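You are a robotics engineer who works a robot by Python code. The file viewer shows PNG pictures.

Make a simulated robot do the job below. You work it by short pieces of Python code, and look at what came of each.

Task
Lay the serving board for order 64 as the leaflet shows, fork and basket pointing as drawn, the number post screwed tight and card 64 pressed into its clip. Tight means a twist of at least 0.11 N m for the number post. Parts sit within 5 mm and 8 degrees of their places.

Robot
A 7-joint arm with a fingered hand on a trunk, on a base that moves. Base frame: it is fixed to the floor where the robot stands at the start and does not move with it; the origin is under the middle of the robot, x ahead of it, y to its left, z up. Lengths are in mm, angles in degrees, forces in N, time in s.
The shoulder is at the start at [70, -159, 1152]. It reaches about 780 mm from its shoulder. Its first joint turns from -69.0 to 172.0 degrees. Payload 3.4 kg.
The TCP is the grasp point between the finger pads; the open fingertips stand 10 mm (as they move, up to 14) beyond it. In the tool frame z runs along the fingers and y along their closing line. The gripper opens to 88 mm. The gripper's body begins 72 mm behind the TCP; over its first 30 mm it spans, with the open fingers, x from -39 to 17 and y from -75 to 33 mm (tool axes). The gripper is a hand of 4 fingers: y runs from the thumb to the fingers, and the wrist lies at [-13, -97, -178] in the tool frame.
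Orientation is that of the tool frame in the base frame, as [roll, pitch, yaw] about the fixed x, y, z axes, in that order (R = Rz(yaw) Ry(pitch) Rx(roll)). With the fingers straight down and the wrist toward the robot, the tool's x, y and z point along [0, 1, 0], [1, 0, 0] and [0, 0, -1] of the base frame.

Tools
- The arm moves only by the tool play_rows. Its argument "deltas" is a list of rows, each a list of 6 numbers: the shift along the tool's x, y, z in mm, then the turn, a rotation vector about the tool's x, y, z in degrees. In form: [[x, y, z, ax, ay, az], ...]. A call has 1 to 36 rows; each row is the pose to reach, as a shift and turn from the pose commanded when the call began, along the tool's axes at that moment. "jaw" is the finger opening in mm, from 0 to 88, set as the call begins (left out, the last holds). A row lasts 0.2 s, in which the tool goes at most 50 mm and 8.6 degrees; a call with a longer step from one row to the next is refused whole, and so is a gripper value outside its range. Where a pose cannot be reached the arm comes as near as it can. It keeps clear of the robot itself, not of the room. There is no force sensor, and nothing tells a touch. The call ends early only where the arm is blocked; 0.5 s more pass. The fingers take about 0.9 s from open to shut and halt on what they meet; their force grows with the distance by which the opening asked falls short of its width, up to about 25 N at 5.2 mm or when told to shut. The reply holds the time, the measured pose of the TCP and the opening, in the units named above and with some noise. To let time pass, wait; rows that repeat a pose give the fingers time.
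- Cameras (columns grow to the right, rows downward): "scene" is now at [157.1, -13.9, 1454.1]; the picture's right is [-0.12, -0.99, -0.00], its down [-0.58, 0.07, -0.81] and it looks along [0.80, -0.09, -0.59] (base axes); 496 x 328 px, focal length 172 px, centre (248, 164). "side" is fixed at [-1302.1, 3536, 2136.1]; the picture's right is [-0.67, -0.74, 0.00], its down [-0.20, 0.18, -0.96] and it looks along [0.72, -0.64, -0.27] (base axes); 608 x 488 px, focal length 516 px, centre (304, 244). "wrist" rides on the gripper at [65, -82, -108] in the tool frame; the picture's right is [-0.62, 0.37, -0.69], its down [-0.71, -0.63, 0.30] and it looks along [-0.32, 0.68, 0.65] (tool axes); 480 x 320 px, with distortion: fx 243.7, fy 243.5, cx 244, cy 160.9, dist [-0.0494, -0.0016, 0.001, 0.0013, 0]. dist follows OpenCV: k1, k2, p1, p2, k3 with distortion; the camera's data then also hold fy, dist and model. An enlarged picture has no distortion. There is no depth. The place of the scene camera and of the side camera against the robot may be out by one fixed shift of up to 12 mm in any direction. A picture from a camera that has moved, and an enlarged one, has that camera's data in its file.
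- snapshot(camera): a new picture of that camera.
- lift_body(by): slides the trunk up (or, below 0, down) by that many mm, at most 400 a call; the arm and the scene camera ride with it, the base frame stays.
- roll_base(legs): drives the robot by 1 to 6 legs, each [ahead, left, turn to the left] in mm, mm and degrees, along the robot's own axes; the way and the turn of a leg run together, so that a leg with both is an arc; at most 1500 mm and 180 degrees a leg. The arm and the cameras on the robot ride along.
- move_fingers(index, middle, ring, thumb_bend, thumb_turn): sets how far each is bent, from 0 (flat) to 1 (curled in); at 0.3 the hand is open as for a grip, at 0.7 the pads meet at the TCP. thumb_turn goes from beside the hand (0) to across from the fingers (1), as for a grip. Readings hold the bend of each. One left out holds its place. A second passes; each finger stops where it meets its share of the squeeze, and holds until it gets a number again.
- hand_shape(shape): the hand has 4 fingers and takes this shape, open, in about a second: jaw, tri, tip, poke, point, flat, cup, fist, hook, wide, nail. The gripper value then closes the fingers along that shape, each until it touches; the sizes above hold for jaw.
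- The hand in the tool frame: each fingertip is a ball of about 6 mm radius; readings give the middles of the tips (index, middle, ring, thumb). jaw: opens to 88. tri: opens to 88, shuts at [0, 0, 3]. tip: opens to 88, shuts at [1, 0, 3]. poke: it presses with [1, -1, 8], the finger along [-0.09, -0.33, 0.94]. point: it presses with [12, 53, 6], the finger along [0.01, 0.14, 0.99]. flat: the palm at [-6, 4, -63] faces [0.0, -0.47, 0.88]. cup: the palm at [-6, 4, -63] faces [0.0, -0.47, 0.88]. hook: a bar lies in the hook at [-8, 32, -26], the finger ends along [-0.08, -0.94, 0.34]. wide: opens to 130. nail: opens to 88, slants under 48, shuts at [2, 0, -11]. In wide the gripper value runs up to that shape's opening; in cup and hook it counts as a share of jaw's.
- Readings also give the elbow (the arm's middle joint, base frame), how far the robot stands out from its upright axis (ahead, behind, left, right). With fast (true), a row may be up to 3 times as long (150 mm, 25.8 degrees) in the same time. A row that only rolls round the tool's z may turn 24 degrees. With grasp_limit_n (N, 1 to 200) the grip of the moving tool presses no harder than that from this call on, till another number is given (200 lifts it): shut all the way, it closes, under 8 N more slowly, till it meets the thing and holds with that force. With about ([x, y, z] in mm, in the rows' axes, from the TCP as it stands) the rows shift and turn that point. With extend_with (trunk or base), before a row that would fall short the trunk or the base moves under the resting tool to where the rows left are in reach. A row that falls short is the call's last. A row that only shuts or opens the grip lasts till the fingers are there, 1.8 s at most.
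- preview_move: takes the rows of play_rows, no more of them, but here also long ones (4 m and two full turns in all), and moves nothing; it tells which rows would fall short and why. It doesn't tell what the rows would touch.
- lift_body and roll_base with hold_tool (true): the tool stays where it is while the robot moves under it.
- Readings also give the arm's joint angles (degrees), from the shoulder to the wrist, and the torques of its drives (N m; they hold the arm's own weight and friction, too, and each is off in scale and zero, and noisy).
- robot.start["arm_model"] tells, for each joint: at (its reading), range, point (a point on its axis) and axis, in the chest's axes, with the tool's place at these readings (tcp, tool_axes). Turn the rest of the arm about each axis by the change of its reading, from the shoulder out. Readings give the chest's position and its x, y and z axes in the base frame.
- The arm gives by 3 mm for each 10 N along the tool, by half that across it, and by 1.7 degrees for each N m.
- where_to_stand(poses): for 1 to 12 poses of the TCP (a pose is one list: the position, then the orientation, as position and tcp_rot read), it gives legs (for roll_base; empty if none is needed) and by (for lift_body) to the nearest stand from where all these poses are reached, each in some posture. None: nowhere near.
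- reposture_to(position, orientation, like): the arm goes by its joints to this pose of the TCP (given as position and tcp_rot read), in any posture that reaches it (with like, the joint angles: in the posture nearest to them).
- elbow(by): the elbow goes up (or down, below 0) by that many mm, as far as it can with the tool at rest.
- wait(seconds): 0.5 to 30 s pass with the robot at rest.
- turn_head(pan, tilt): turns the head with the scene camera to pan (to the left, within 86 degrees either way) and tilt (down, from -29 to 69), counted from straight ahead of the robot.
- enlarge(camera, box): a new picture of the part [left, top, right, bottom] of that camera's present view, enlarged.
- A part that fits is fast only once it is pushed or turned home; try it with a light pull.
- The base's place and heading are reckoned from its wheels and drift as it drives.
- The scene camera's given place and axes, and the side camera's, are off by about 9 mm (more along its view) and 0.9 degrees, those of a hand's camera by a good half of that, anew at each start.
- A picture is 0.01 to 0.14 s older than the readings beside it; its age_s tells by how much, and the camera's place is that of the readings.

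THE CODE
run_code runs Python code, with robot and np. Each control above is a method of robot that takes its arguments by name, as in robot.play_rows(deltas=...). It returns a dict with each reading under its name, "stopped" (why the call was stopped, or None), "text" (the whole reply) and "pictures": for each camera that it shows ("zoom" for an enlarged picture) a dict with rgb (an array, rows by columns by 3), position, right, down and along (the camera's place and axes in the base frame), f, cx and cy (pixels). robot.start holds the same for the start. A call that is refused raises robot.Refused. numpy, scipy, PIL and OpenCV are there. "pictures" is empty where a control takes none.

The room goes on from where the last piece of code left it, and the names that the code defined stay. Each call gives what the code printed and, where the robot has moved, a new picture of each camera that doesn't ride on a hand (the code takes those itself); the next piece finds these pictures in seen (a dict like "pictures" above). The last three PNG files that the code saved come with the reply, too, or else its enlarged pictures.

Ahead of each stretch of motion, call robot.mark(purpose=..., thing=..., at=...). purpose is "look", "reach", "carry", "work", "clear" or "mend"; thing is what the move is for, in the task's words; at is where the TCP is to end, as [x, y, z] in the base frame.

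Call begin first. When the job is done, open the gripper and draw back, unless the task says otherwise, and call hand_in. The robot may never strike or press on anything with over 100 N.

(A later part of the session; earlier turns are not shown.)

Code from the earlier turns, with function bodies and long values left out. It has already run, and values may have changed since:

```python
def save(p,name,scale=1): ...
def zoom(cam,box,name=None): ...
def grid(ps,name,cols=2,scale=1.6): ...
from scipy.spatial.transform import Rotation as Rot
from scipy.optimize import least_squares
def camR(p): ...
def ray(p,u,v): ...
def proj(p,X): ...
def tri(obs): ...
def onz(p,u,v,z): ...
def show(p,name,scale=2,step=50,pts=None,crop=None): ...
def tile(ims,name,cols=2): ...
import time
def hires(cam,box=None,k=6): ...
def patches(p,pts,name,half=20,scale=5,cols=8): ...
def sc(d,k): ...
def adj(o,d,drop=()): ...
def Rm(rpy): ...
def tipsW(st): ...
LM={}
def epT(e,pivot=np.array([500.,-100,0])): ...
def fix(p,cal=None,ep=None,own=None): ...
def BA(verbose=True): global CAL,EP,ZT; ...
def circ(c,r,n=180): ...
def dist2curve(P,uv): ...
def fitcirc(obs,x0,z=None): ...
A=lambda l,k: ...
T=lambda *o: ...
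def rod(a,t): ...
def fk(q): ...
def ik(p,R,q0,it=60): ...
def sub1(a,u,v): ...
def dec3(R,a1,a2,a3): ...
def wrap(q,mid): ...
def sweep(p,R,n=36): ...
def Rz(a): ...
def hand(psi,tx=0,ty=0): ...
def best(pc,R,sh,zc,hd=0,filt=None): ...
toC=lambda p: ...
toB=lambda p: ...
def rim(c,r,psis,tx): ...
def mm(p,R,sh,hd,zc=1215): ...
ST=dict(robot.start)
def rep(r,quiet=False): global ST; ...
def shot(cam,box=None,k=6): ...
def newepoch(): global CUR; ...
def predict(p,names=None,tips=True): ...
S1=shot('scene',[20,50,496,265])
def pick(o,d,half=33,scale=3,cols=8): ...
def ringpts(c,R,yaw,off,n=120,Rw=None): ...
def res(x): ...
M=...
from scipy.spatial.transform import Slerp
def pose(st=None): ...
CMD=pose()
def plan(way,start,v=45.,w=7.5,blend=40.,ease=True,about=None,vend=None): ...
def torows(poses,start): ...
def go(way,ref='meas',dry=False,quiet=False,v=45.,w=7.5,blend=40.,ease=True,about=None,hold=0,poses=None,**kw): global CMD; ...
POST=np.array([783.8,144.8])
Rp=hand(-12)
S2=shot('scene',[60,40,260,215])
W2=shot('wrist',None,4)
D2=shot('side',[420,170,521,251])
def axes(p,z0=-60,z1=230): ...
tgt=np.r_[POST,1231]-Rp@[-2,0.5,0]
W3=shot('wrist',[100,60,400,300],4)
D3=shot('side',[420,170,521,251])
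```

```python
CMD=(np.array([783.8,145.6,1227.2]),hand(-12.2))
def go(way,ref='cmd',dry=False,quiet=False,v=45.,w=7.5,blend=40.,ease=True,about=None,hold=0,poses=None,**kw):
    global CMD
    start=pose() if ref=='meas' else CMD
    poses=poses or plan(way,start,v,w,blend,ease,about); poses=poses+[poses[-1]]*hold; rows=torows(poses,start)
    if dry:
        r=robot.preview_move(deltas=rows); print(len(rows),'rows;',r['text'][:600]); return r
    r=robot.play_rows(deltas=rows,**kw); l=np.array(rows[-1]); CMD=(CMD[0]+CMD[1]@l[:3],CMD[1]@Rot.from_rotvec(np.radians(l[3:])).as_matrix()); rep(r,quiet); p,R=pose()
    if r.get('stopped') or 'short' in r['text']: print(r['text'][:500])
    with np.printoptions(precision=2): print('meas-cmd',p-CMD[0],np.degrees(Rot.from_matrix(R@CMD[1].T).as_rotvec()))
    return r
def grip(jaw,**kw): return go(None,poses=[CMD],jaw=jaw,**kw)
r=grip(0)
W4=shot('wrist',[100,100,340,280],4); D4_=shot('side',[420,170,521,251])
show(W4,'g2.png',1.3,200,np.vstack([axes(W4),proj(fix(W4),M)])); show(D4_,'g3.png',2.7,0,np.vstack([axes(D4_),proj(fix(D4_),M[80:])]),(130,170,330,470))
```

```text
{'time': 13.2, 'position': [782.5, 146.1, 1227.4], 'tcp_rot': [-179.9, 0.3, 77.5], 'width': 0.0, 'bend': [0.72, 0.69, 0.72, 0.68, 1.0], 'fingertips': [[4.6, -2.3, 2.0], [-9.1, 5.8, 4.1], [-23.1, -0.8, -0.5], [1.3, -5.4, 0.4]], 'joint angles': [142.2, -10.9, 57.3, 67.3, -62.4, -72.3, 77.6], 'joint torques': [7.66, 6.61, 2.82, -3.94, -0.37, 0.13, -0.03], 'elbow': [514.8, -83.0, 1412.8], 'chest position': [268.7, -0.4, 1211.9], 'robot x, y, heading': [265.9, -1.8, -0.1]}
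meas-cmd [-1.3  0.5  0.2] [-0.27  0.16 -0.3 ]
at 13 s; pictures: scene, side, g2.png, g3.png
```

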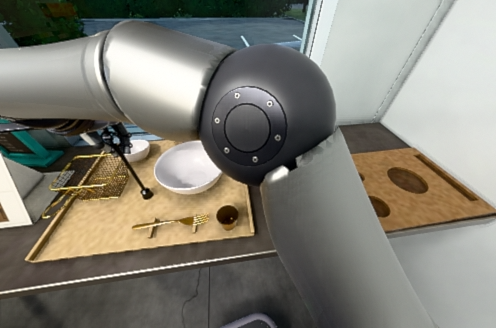

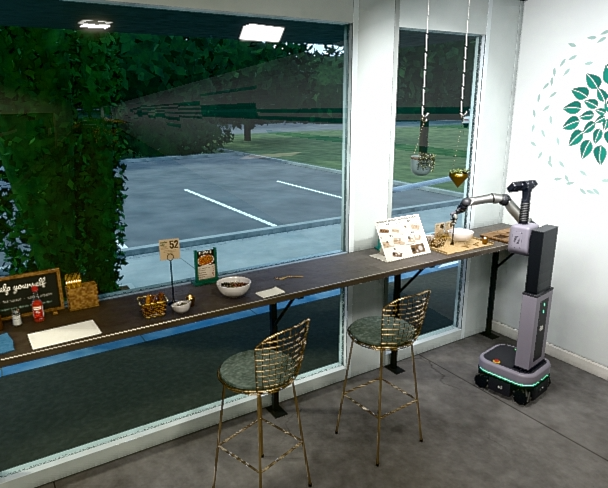

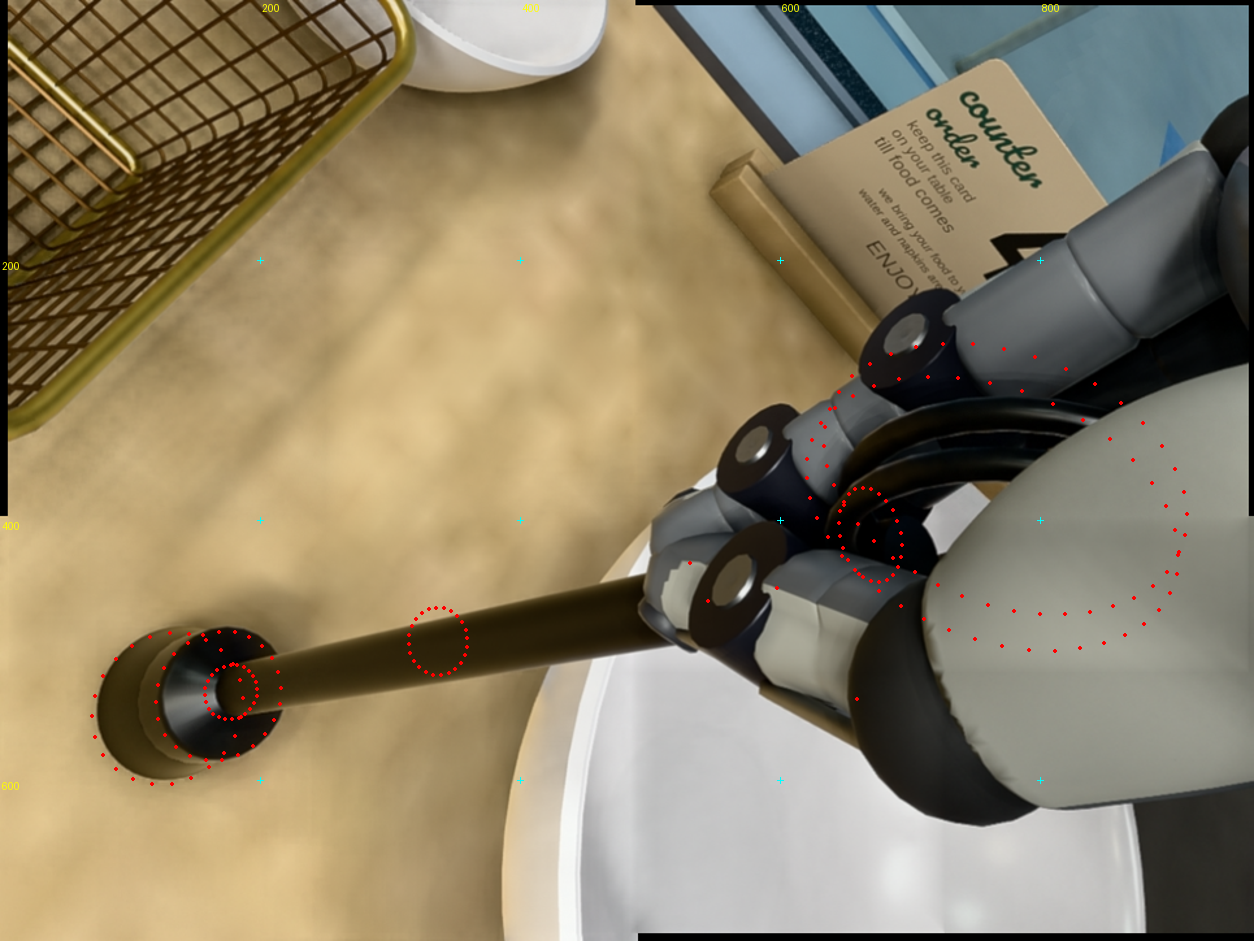

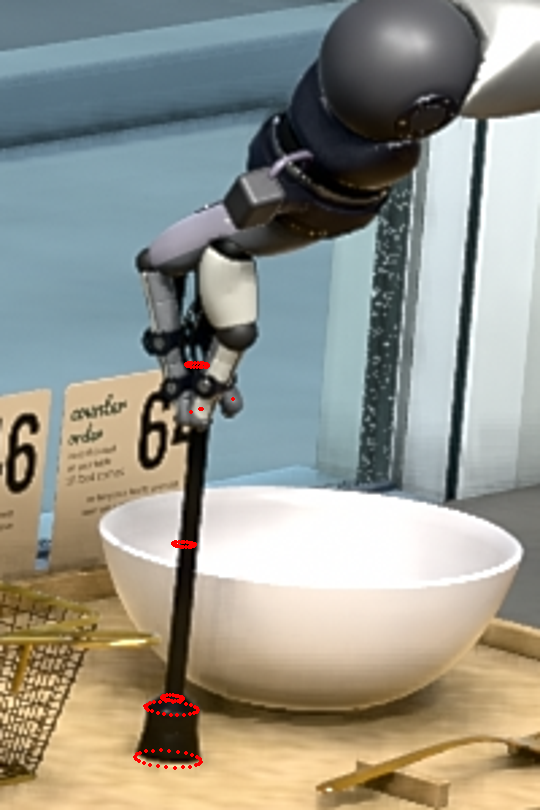

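```python
from scipy.ndimage import map_coordinates, gaussian_filter
def gray(p):
    if 'g' not in p: p['g']=gaussian_filter(p['rgb'].astype(np.float32).mean(2),.7)
    return p['g']
def rodedges(p,A,B,ts,wid=1.9,r=5.):
    q=fix(p); g=gray(p); out=[]
    for t in ts:
        X=A+(B-A)*t; c=proj(q,X)[0]; d=proj(q,X+(B-A)*.01)[0]-c; d/=np.linalg.norm(d); n=np.array([-d[1],d[0]])
        rp=r*q['f']/((X-q['position'])@q['along']); s=np.arange(-wid*rp-8,wid*rp+8,.25)
        pr=np.mean([map_coordinates(g,[(c[1]+n[1]*s+d[1]*k),(c[0]+n[0]*s+d[0]*k)],order=1,mode='nearest') for k in(-2,0,2)],0); gr=np.gradient(pr)
        best_=None
        for w in np.arange(int(rp*2*.8*4),int(rp*2*1.45*4)):
            scv=np.minimum(-gr[:-w],gr[w:]); i=scv.argmax()
            if best_ is None or scv[i]>best_[0]: best_=(scv[i],i,i+w)
        if best_[0]>.8: out+= [c+n*s[best_[1]],c+n*s[best_[2]]]
    return np.array(out)
def fitrod(obs,z0,z1,x0):
    rays=[[ray(fix(p),*e) for e in E] for p,E in obs]
    def res(x):
        A=np.r_[x[:2],z0];B=np.r_[x[2:4],z1];u=(B-A)/np.linalg.norm(B-A);r=[]
        for k,rs in enumerate(rays):
            for j,(o,d) in enumerate(rs):
                n=np.cross(u,d);n/=np.linalg.norm(n); r.append((abs((o-A)@n)-x[4+k])/(1 if obs[k][0]['cam']!='side' else 3))
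        return np.array(r)
    s=least_squares(res,np.r_[x0,np.full(len(obs),5.)],loss='soft_l1',f_scale=.15); return s.x,round(float(np.median(np.abs(s.fun))),2)
S4=shot('scene',[85,105,168,214]); 
A_,B_=np.r_[POST,1090],np.r_[POST,1240]
E=[(W4,rodedges(W4,A_,B_,np.linspace(.2,.8,12))),(S4,rodedges(S4,A_,B_,np.linspace(.05,.7,14))),(D4_,rodedges(D4_,A_,B_,np.linspace(.05,.7,12)))]
x,e=fitrod(E,1057,1227,np.r_[POST,POST]); print(x,e); P,R=pose(); print('rod in tool',R.T@(np.r_[x[2:4],1227]-P))
E3=[(W3,rodedges(W3,A_,B_,np.linspace(.2,.8,12))),(S2,rodedges(S2,A_,B_,np.linspace(.05,.7,14))),(D3,rodedges(D3,A_,B_,np.linspace(.05,.7,12)))]
x3,e=fitrod(E3,1057,1227,np.r_[POST,POST]); print('before',x3,e,R.T@(np.r_[x3[2:4],1227]-P))
show(S4,'g1.png',2.2,0,np.vstack([E[1][1],axes(S4)]))
```

```text
[783.9 146.1 782.4 141.7   4.5   4.5   4.3] 0.05
rod in tool [-4.3  0.9  0.4]
before [783.6 145.1 783.  145.    4.5   4.5   4.4] 0.12 [-0.9  0.7  0.4]
at 13 s; pictures: g1.png
```

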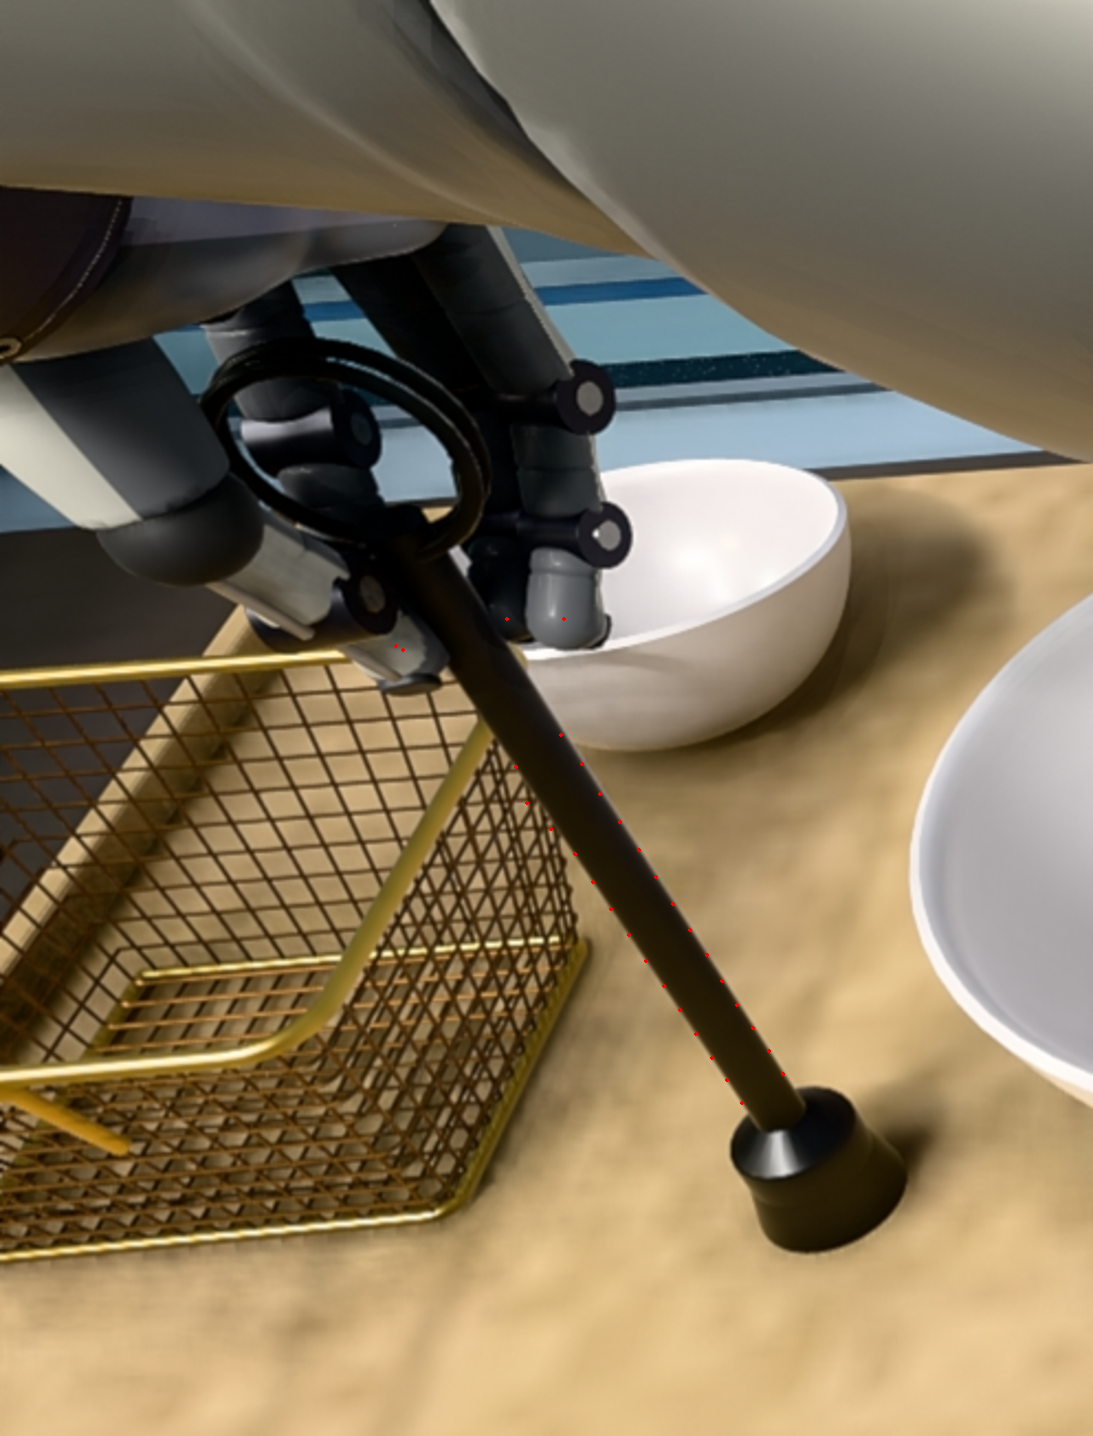

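```python
robot.mark(purpose='carry',thing='number post',at=[724,-429,1300])
p0=CMD[0].copy()
go([(p0+[0,0,50],CMD[1]),(p0+[-12,-8,100],CMD[1])],v=30)
W5=shot('wrist',[100,100,340,280],4); S5=shot('scene',[40,70,206,215]); D5=shot('side',[420,170,521,251])
def rodfit(views,A,B,ts,**k):
    E=[(p,rodedges(p,A,B,t,**k)) for p,t in zip(views,ts)]; E=[e for e in E if len(e[1])>=6]
    x,e=fitrod(E,A[2],B[2],np.r_[A[:2],B[:2]]); A2,B2=np.r_[x[:2],A[2]],np.r_[x[2:4],B[2]]; P,R=pose(views[0]['st'])
    u=(B2-A2)/np.linalg.norm(B2-A2); a=R.T@(A2-P); ut=R.T@u; at=lambda z:a+ut*(z-a[2])/ut[2]
    with np.printoptions(precision=2): print('rod',A2,B2,'radii',x[4:],'res',e,[len(k[1]) for k in E],'tilt deg',np.degrees(u[:2]),'in tool',at(0),at(170))
    return A2,B2,at(0),at(170),E
P,R=pose(); A_=P+R@[-1,1,135]; B_=P+R@[-4.3,.9,0]
o=rodfit([W5,S5,D5],A_,B_,[np.linspace(.15,.8,14),np.linspace(.05,.7,14),np.linspace(.05,.7,12)],wid=2.5)
tile([show(p,None,k,0,E) for (p,E),k in zip(o[4],(.9,.8,1.2))],'g1.png')
```

```text
{'time': 14.8, 'position': [771.5, 138.8, 1328.4], 'tcp_rot': [-179.9, 0.3, 77.6], 'width': 0.0, 'bend': [0.73, 0.7, 0.73, 0.72, 1.0], 'fingertips': [[4.9, -6.0, 0.5], [-6.5, 3.4, 4.3], [-22.8, -2.7, -1.4], [-2.4, -0.3, -0.5]], 'joint angles': [145.6, -12.9, 61.6, 49.7, -58.5, -85.4, 64.6], 'joint torques': [7.82, 7.28, 2.3, -3.98, -0.38, 0.27, 0.0], 'elbow': [499.1, -71.8, 1426.5], 'chest position': [268.4, -0.7, 1211.7], 'robot x, y, heading': [265.9, -1.8, -0.1]}
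meas-cmd [-0.3  1.2  1.2] [-0.27  0.16 -0.2 ]
rod [ 775.57  139.99 1193.41] [ 764.17  132.13 1328.42] radii [4.72 4.2  4.65] res 1.32 [28, 28, 24] tilt deg [-4.81 -3.32] in tool [-8.09 -5.73  0.  ] [  5.55   6.47 170.  ]
at 15 s; pictures: scene, side, g1.png
```

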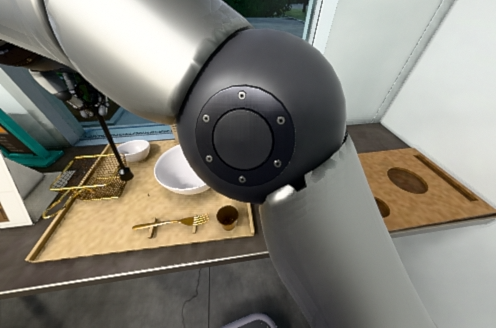

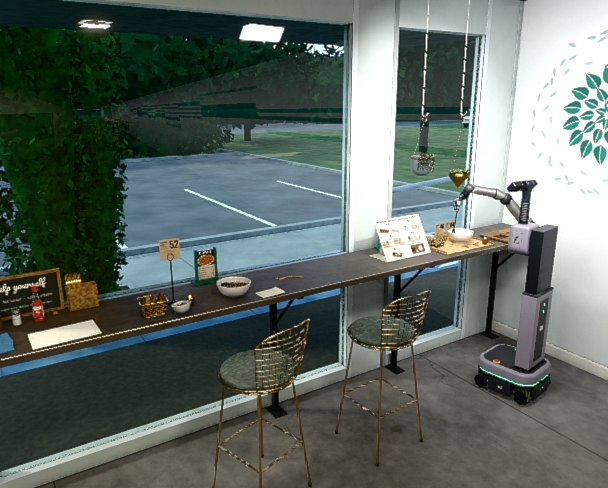

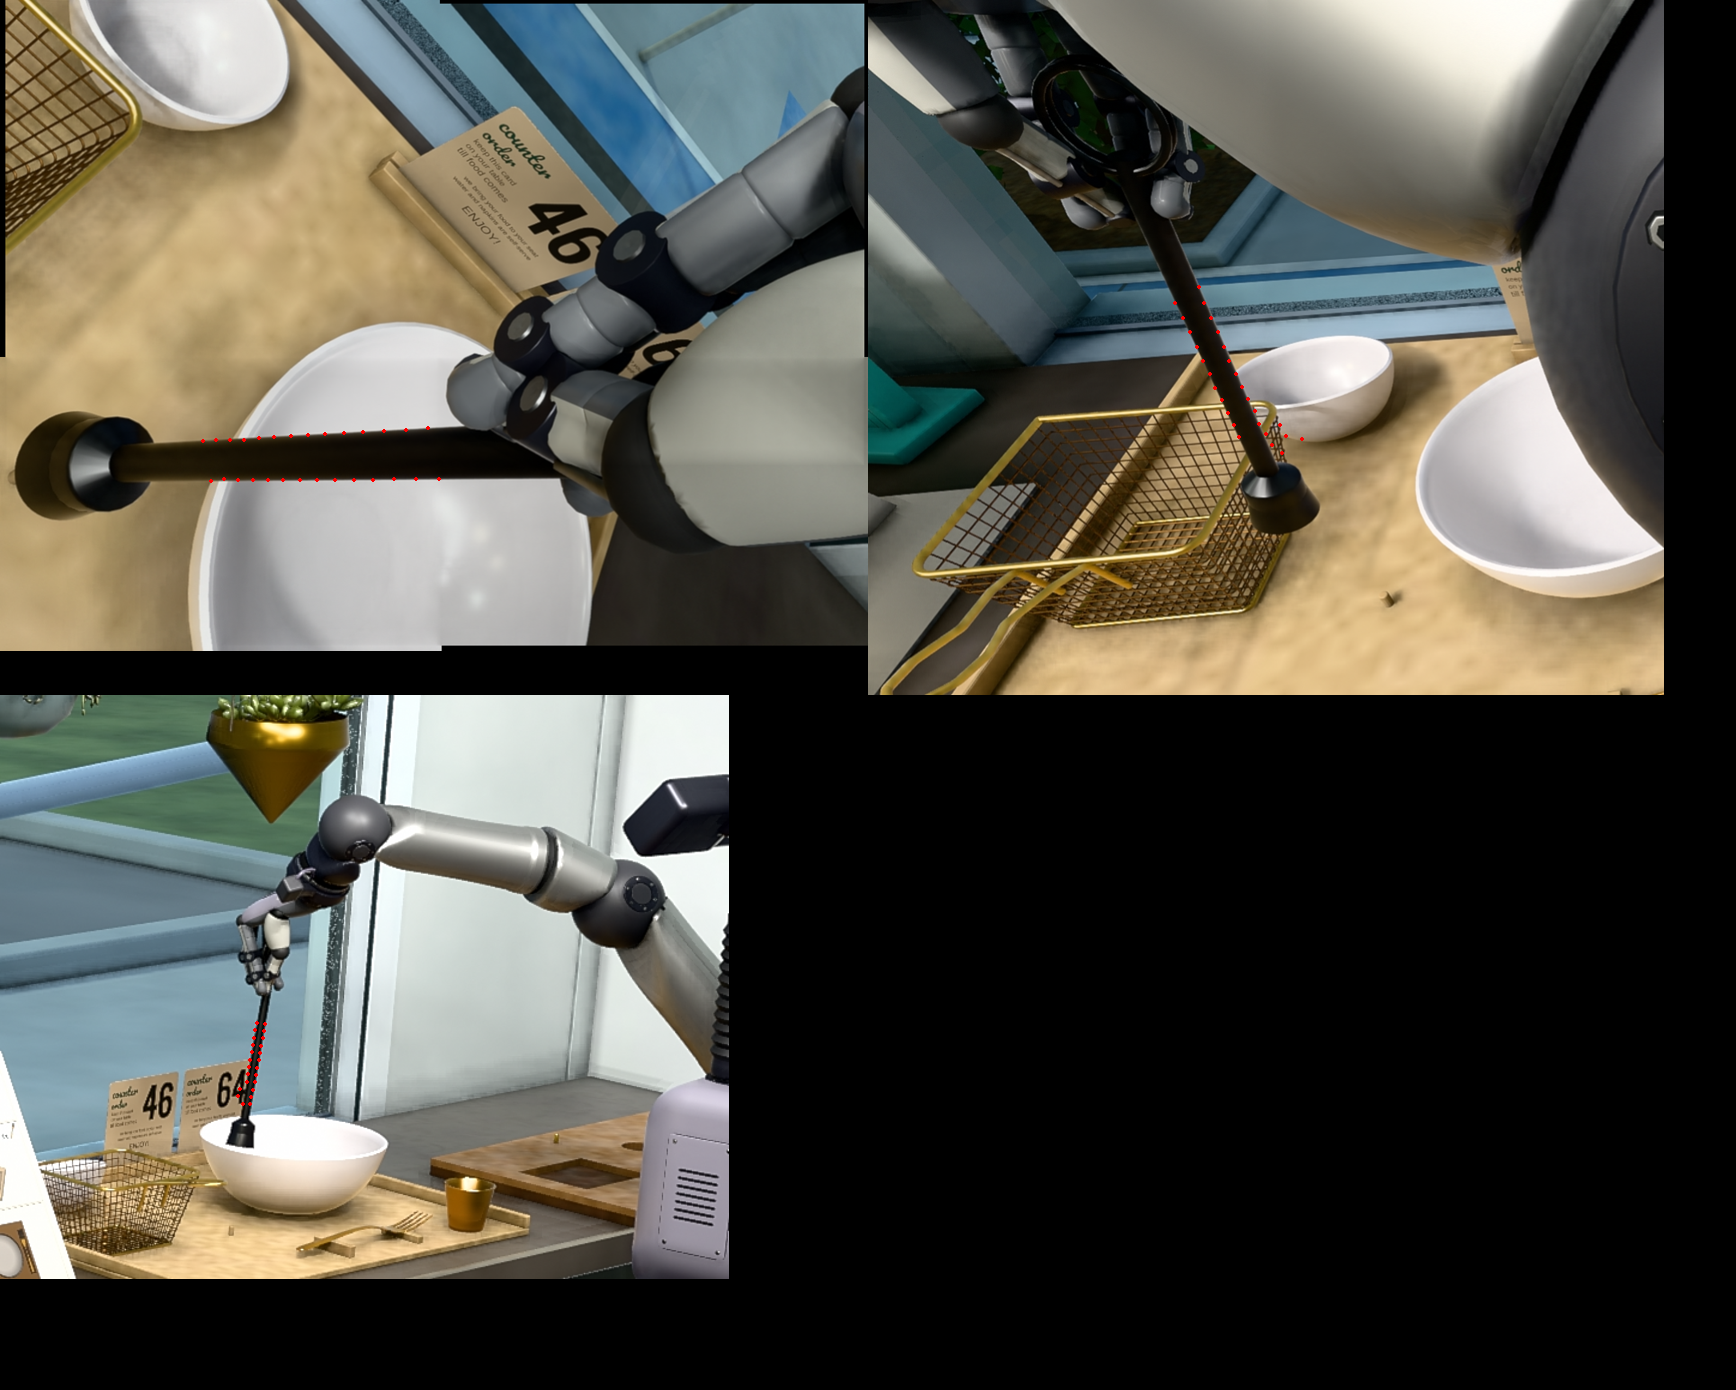

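```python
Sx=shot('scene',[50,70,133,125]); Wx=shot('wrist',[200,140,320,220],4); Dx=shot('side',[420,170,521,251])
W5=shot('wrist',[100,100,340,280],4); S5=shot('scene',[40,70,206,215]); D5=shot('side',[420,170,521,251])
P,R=pose(); A_=P+R@[3,3,135]; B_=P+R@[-8,-5,0]
o=rodfit([W5,S5,D5],A_,B_,[np.linspace(.15,.8,14),np.linspace(.35,.8,14),np.linspace(.05,.7,12)],wid=2.5)
tile([show(Sx,None,2.2,0,axes(Sx)),show(Wx,None,2,0,axes(Wx)),show(Dx,None,5,0,axes(Dx),(170,150,290,290))],'g1.png')
```

```text
rod [ 771.16  149.4  1193.38] [ 767.27  125.61 1328.45] radii [4.65 4.4  4.5 ] res 0.13 [28, 28, 24] tilt deg [-1.63 -9.94] in tool [-13.8  -1.3   0. ] [ 17.42  -2.65 170.  ]
at 15 s; pictures: none, as the robot has not moved
```

View /workdir/runs/start0/g1.png

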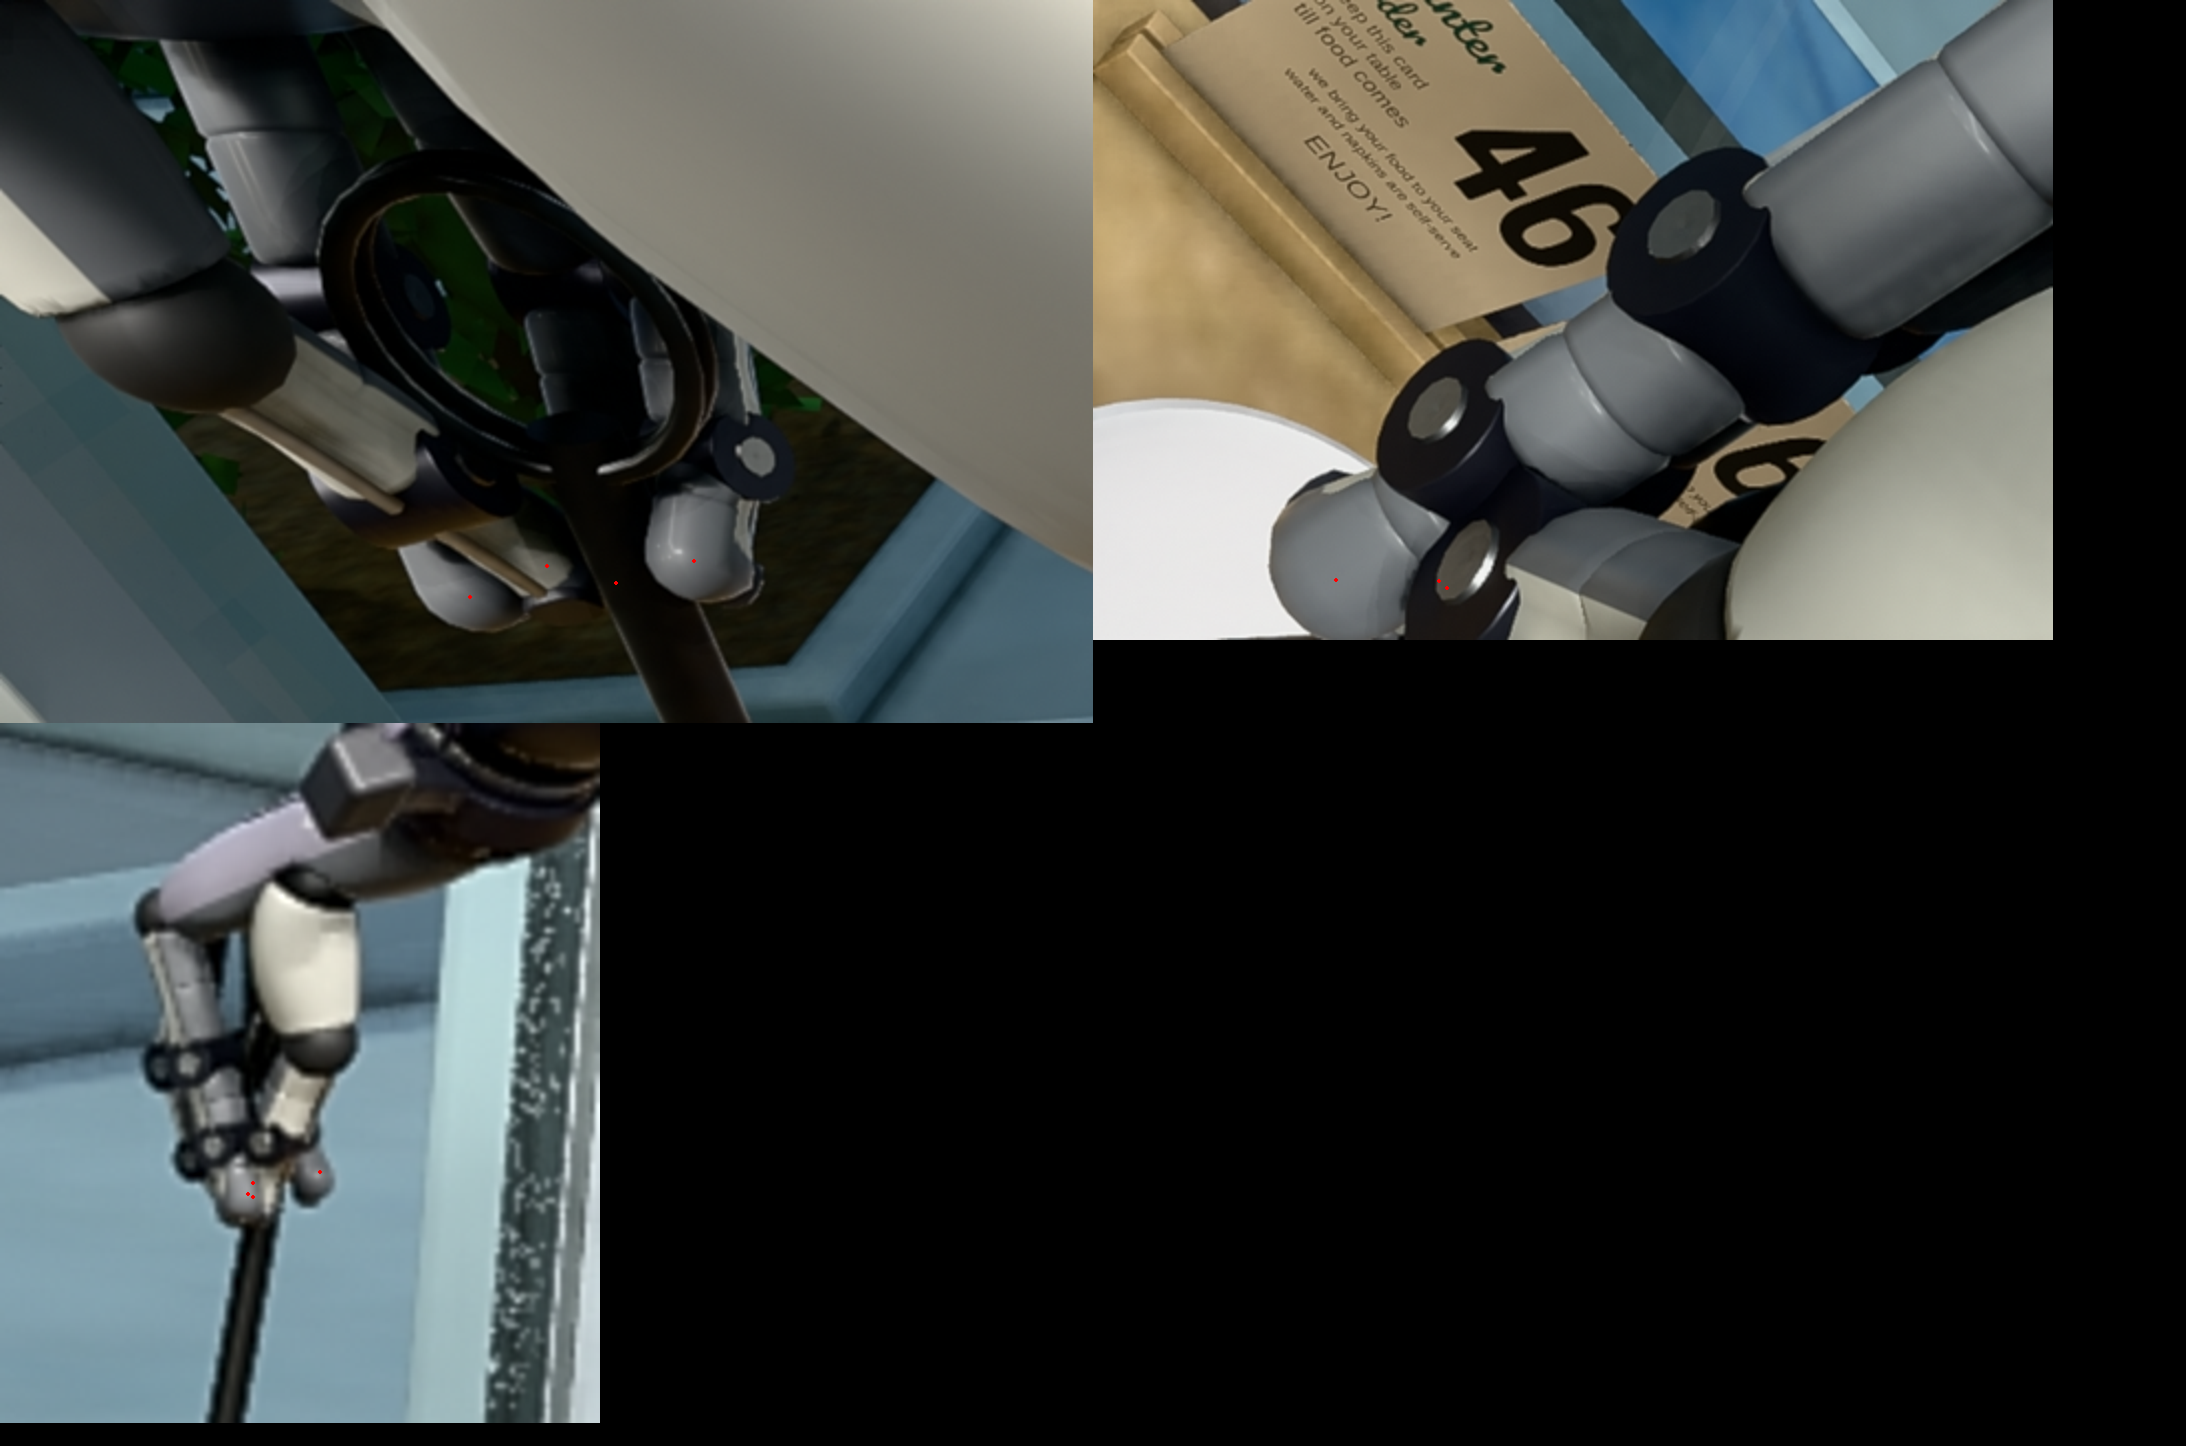

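```python
for i in range(2):
    time.sleep(1)
    W5=shot('wrist',[100,170,220,250],4); S5=shot('scene',[75,105,158,190]); D5=shot('side',[420,170,521,251])
    P,R=pose(); A_=P+R@[10,-2,135]; B_=P+R@[-13,-1,0]
    o=rodfit([W5,S5,D5],A_,B_,[np.linspace(.15,.6,14),np.linspace(.35,.8,14),np.linspace(.05,.7,12)],wid=2.5)
r=robot.snapshot(camera='wrist'); print(r['text'][:200])
q=fix(S5); print('cone rim / base from scene:'); tile([show(S5,None,1.5,50),show(W5,None,1.5,50)],'g1.png')
```

```text
rod [ 770.98  149.45 1193.35] [ 767.38  125.53 1328.47] radii [4.67 4.4  4.5 ] res 0.12 [28, 28, 24] tilt deg [-1.51 -9.98] in tool [-13.85  -1.18   0.  ] [ 17.44  -2.91 170.  ]
rod [ 770.99  149.43 1193.35] [ 767.37  125.54 1328.47] radii [4.67 4.4  4.5 ] res 0.11 [28, 28, 24] tilt deg [-1.51 -9.97] in tool [-13.84  -1.19   0.  ] [ 17.42  -2.9  170.  ]
taken
cone rim / base from scene:
at 15 s; pictures: g1.png
```

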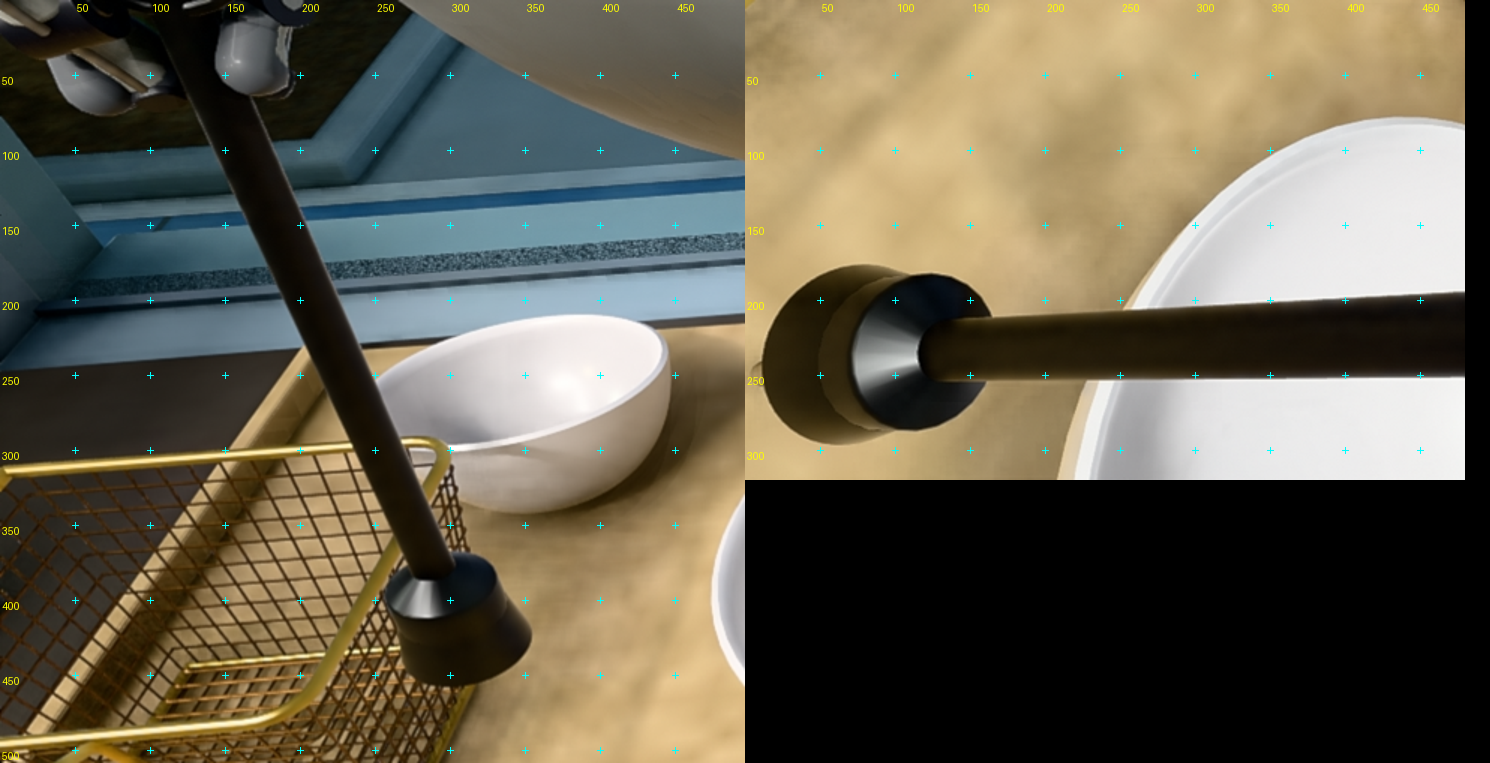

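```python
def basis(u):
    a=np.cross(u,[1,0,0]);a/=np.linalg.norm(a);return a,np.cross(u,a)
def circ3(c,u,r,n=120):
    a,b=basis(u);t=np.linspace(0,2*np.pi,n,endpoint=False);return c+r*(np.outer(np.cos(t),a)+np.outer(np.sin(t),b))
def axial(A,u,obs,s0,r0):
    f=lambda x:np.concatenate([dist2curve(proj(fix(p),circ3(A+u*x[0],u,x[1])),np.array(uv,float)) for p,uv in obs])
    s=least_squares(f,[s0,r0]); return s.x,np.round(s.fun,1)
A2,B2=o[0],o[1]; u=(A2-B2)/np.linalg.norm(A2-B2)
print('foot',axial(B2,u,[(S5,[(272,440),(290,455),(315,457),(340,447),(353,425)]),(W5,[(12,245),(25,203),(30,285),(60,296)])],175,14.5))
print('cone',axial(B2,u,[(S5,[(257,392),(280,412),(310,407),(331,385),(310,368)]),(W5,[(72,240),(125,183),(115,287),(164,215)])],150,12))
print('top',axial(B2,u,[(Sx,[(525/2.2,432/2.2),(575/2.2,412/2.2),(630/2.2,422/2.2)])],-15,4.8))
# the same on the standing post
u0=np.array([0,0,-1.]); B0_=np.array([783.4,145.,1227.])
print('standing foot',axial(B0_,u0,[(S1,[(735,885),(752,897),(775,893),(795,878),(800,862)]),(W3,[(80,706),(95,668),(105,750)])],170,14.5))
print('standing cone',axial(B0_,u0,[(S1,[(719,850),(738,864),(760,857),(776,836),(758,822)]),(W3,[(128,692),(175,643),(170,742)])],147,12))
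```

```text
foot (array([171. ,  14.4]), array([2.4, 2.3, 0.6, 1.5, 0.2, 1.5, 0.1, 0.9, 2.7]))
cone (array([146.3,  12.1]), array([0.4, 0.1, 1.2, 1.7, 0.1, 2.6, 0.4, 2. , 0.5]))
top (array([-18.7,   6.1]), array([1.7, 1.3, 0.9]))
standing foot (array([169.4,  14.3]), array([1.6, 0.4, 0.5, 1. , 0.3, 0.4, 0.3, 1.1]))
standing cone (array([145.2,  11.9]), array([0.5, 0.8, 1.2, 1.6, 0.1, 2.9, 0. , 0.9]))
at 15 s; pictures: none, as the robot has not moved
```

```python
a0=o[2]; ut=(o[3]-o[2])/np.linalg.norm(o[3]-o[2]); FOOT=a0+171*ut
def upright(ut): return Rot.align_vectors([[0,0,1]],[ut])[0].as_matrix()
RT=upright(ut); print(FOOT,hand(0)@RT@ut)
STUD=LM['stud'].copy()
way=[(np.array([735,40,1162]),hand(0)@RT),(np.array([712,-250,1158]),hand(32)@RT),(np.r_[STUD[:2],1127],hand(50)@RT)]
go(way,about=FOOT,dry=True,v=42)
ps=plan(way,CMD,42,7.5,40,True,FOOT); last=ps[-1]
ps2=plan([(np.r_[STUD[:2],1075],hand(50)@RT)]+[(np.r_[STUD[:2],1075],hand(a)@RT) for a in(-10,-70,-130)],last,45,14,1,False,FOOT)
go(None,poses=ps+ps2,dry=True)
```

```text
[ 17.1  -2.9 168.2] [ 0.  0. -1.]
16 rows; every row is in reach
fingertips at the last pose, as now bent (base frame): [[705.0, -420.0, 1295.0], [721.0, -421.0, 1293.0], [728.0, -436.0, 1301.0], [715.0, -419.0, 1297.0]]
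31 rows; every row is in reach
fingertips at the last pose, as now bent (base frame): [[740.0, -437.0, 1243.0], [724.0, -436.0, 1241.0], [717.0, -421.0, 1249.0], [730.0, -438.0, 1245.0]]
at 15 s; pictures: scene, side
```

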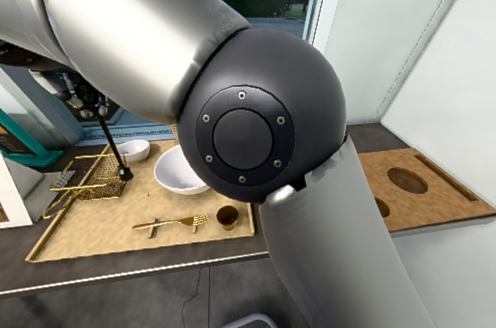

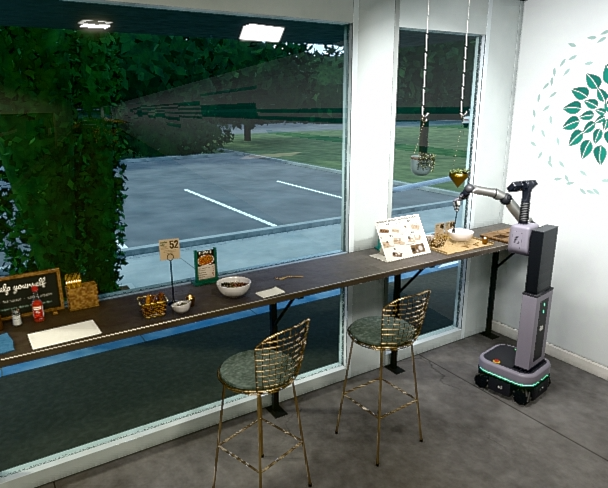

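```python
robot.mark(purpose='carry',thing='number post',at=[722,-430,1245])
go(way,about=FOOT,v=38)
W6=shot('wrist',[0,0,360,320],4); S6=shot('scene',[260,60,496,265]); D6=shot('side',[440,170,541,251])
P,R=pose(); A_=P+R@(a0+135*ut); B_=P+R@a0
show(W6,'g1.png',1,200,list(predict(W6).values())); show(S6,'g2.png',.9,200,list(predict(S6).values())); show(D6,'g3.png',1.5,100,list(predict(D6).values()))
```

```text
{'time': 19.5, 'position': [713.8, -417.9, 1295.9], 'tcp_rot': [179.5, 10.0, 139.9], 'width': 0.0, 'bend': [0.74, 0.72, 0.73, 0.76, 1.0], 'fingertips': [[4.4, -6.4, -0.6], [-9.0, 0.5, 3.2], [-21.2, -1.8, -1.9], [-1.2, 5.3, -1.4]], 'joint angles': [146.5, 72.0, 68.2, 66.8, -61.7, -96.0, -51.5], 'joint torques': [4.66, -12.55, 4.77, 0.09, 0.37, 0.34, 0.04], 'elbow': [408.5, -420.1, 1299.5], 'chest position': [267.6, -2.4, 1211.8], 'robot x, y, heading': [265.9, -1.8, -0.1]}
meas-cmd [-0.17  1.96  0.39] [ 0.21  0.37 -0.06]
at 20 s; pictures: scene, side, g1.png, g2.png, g3.png
```

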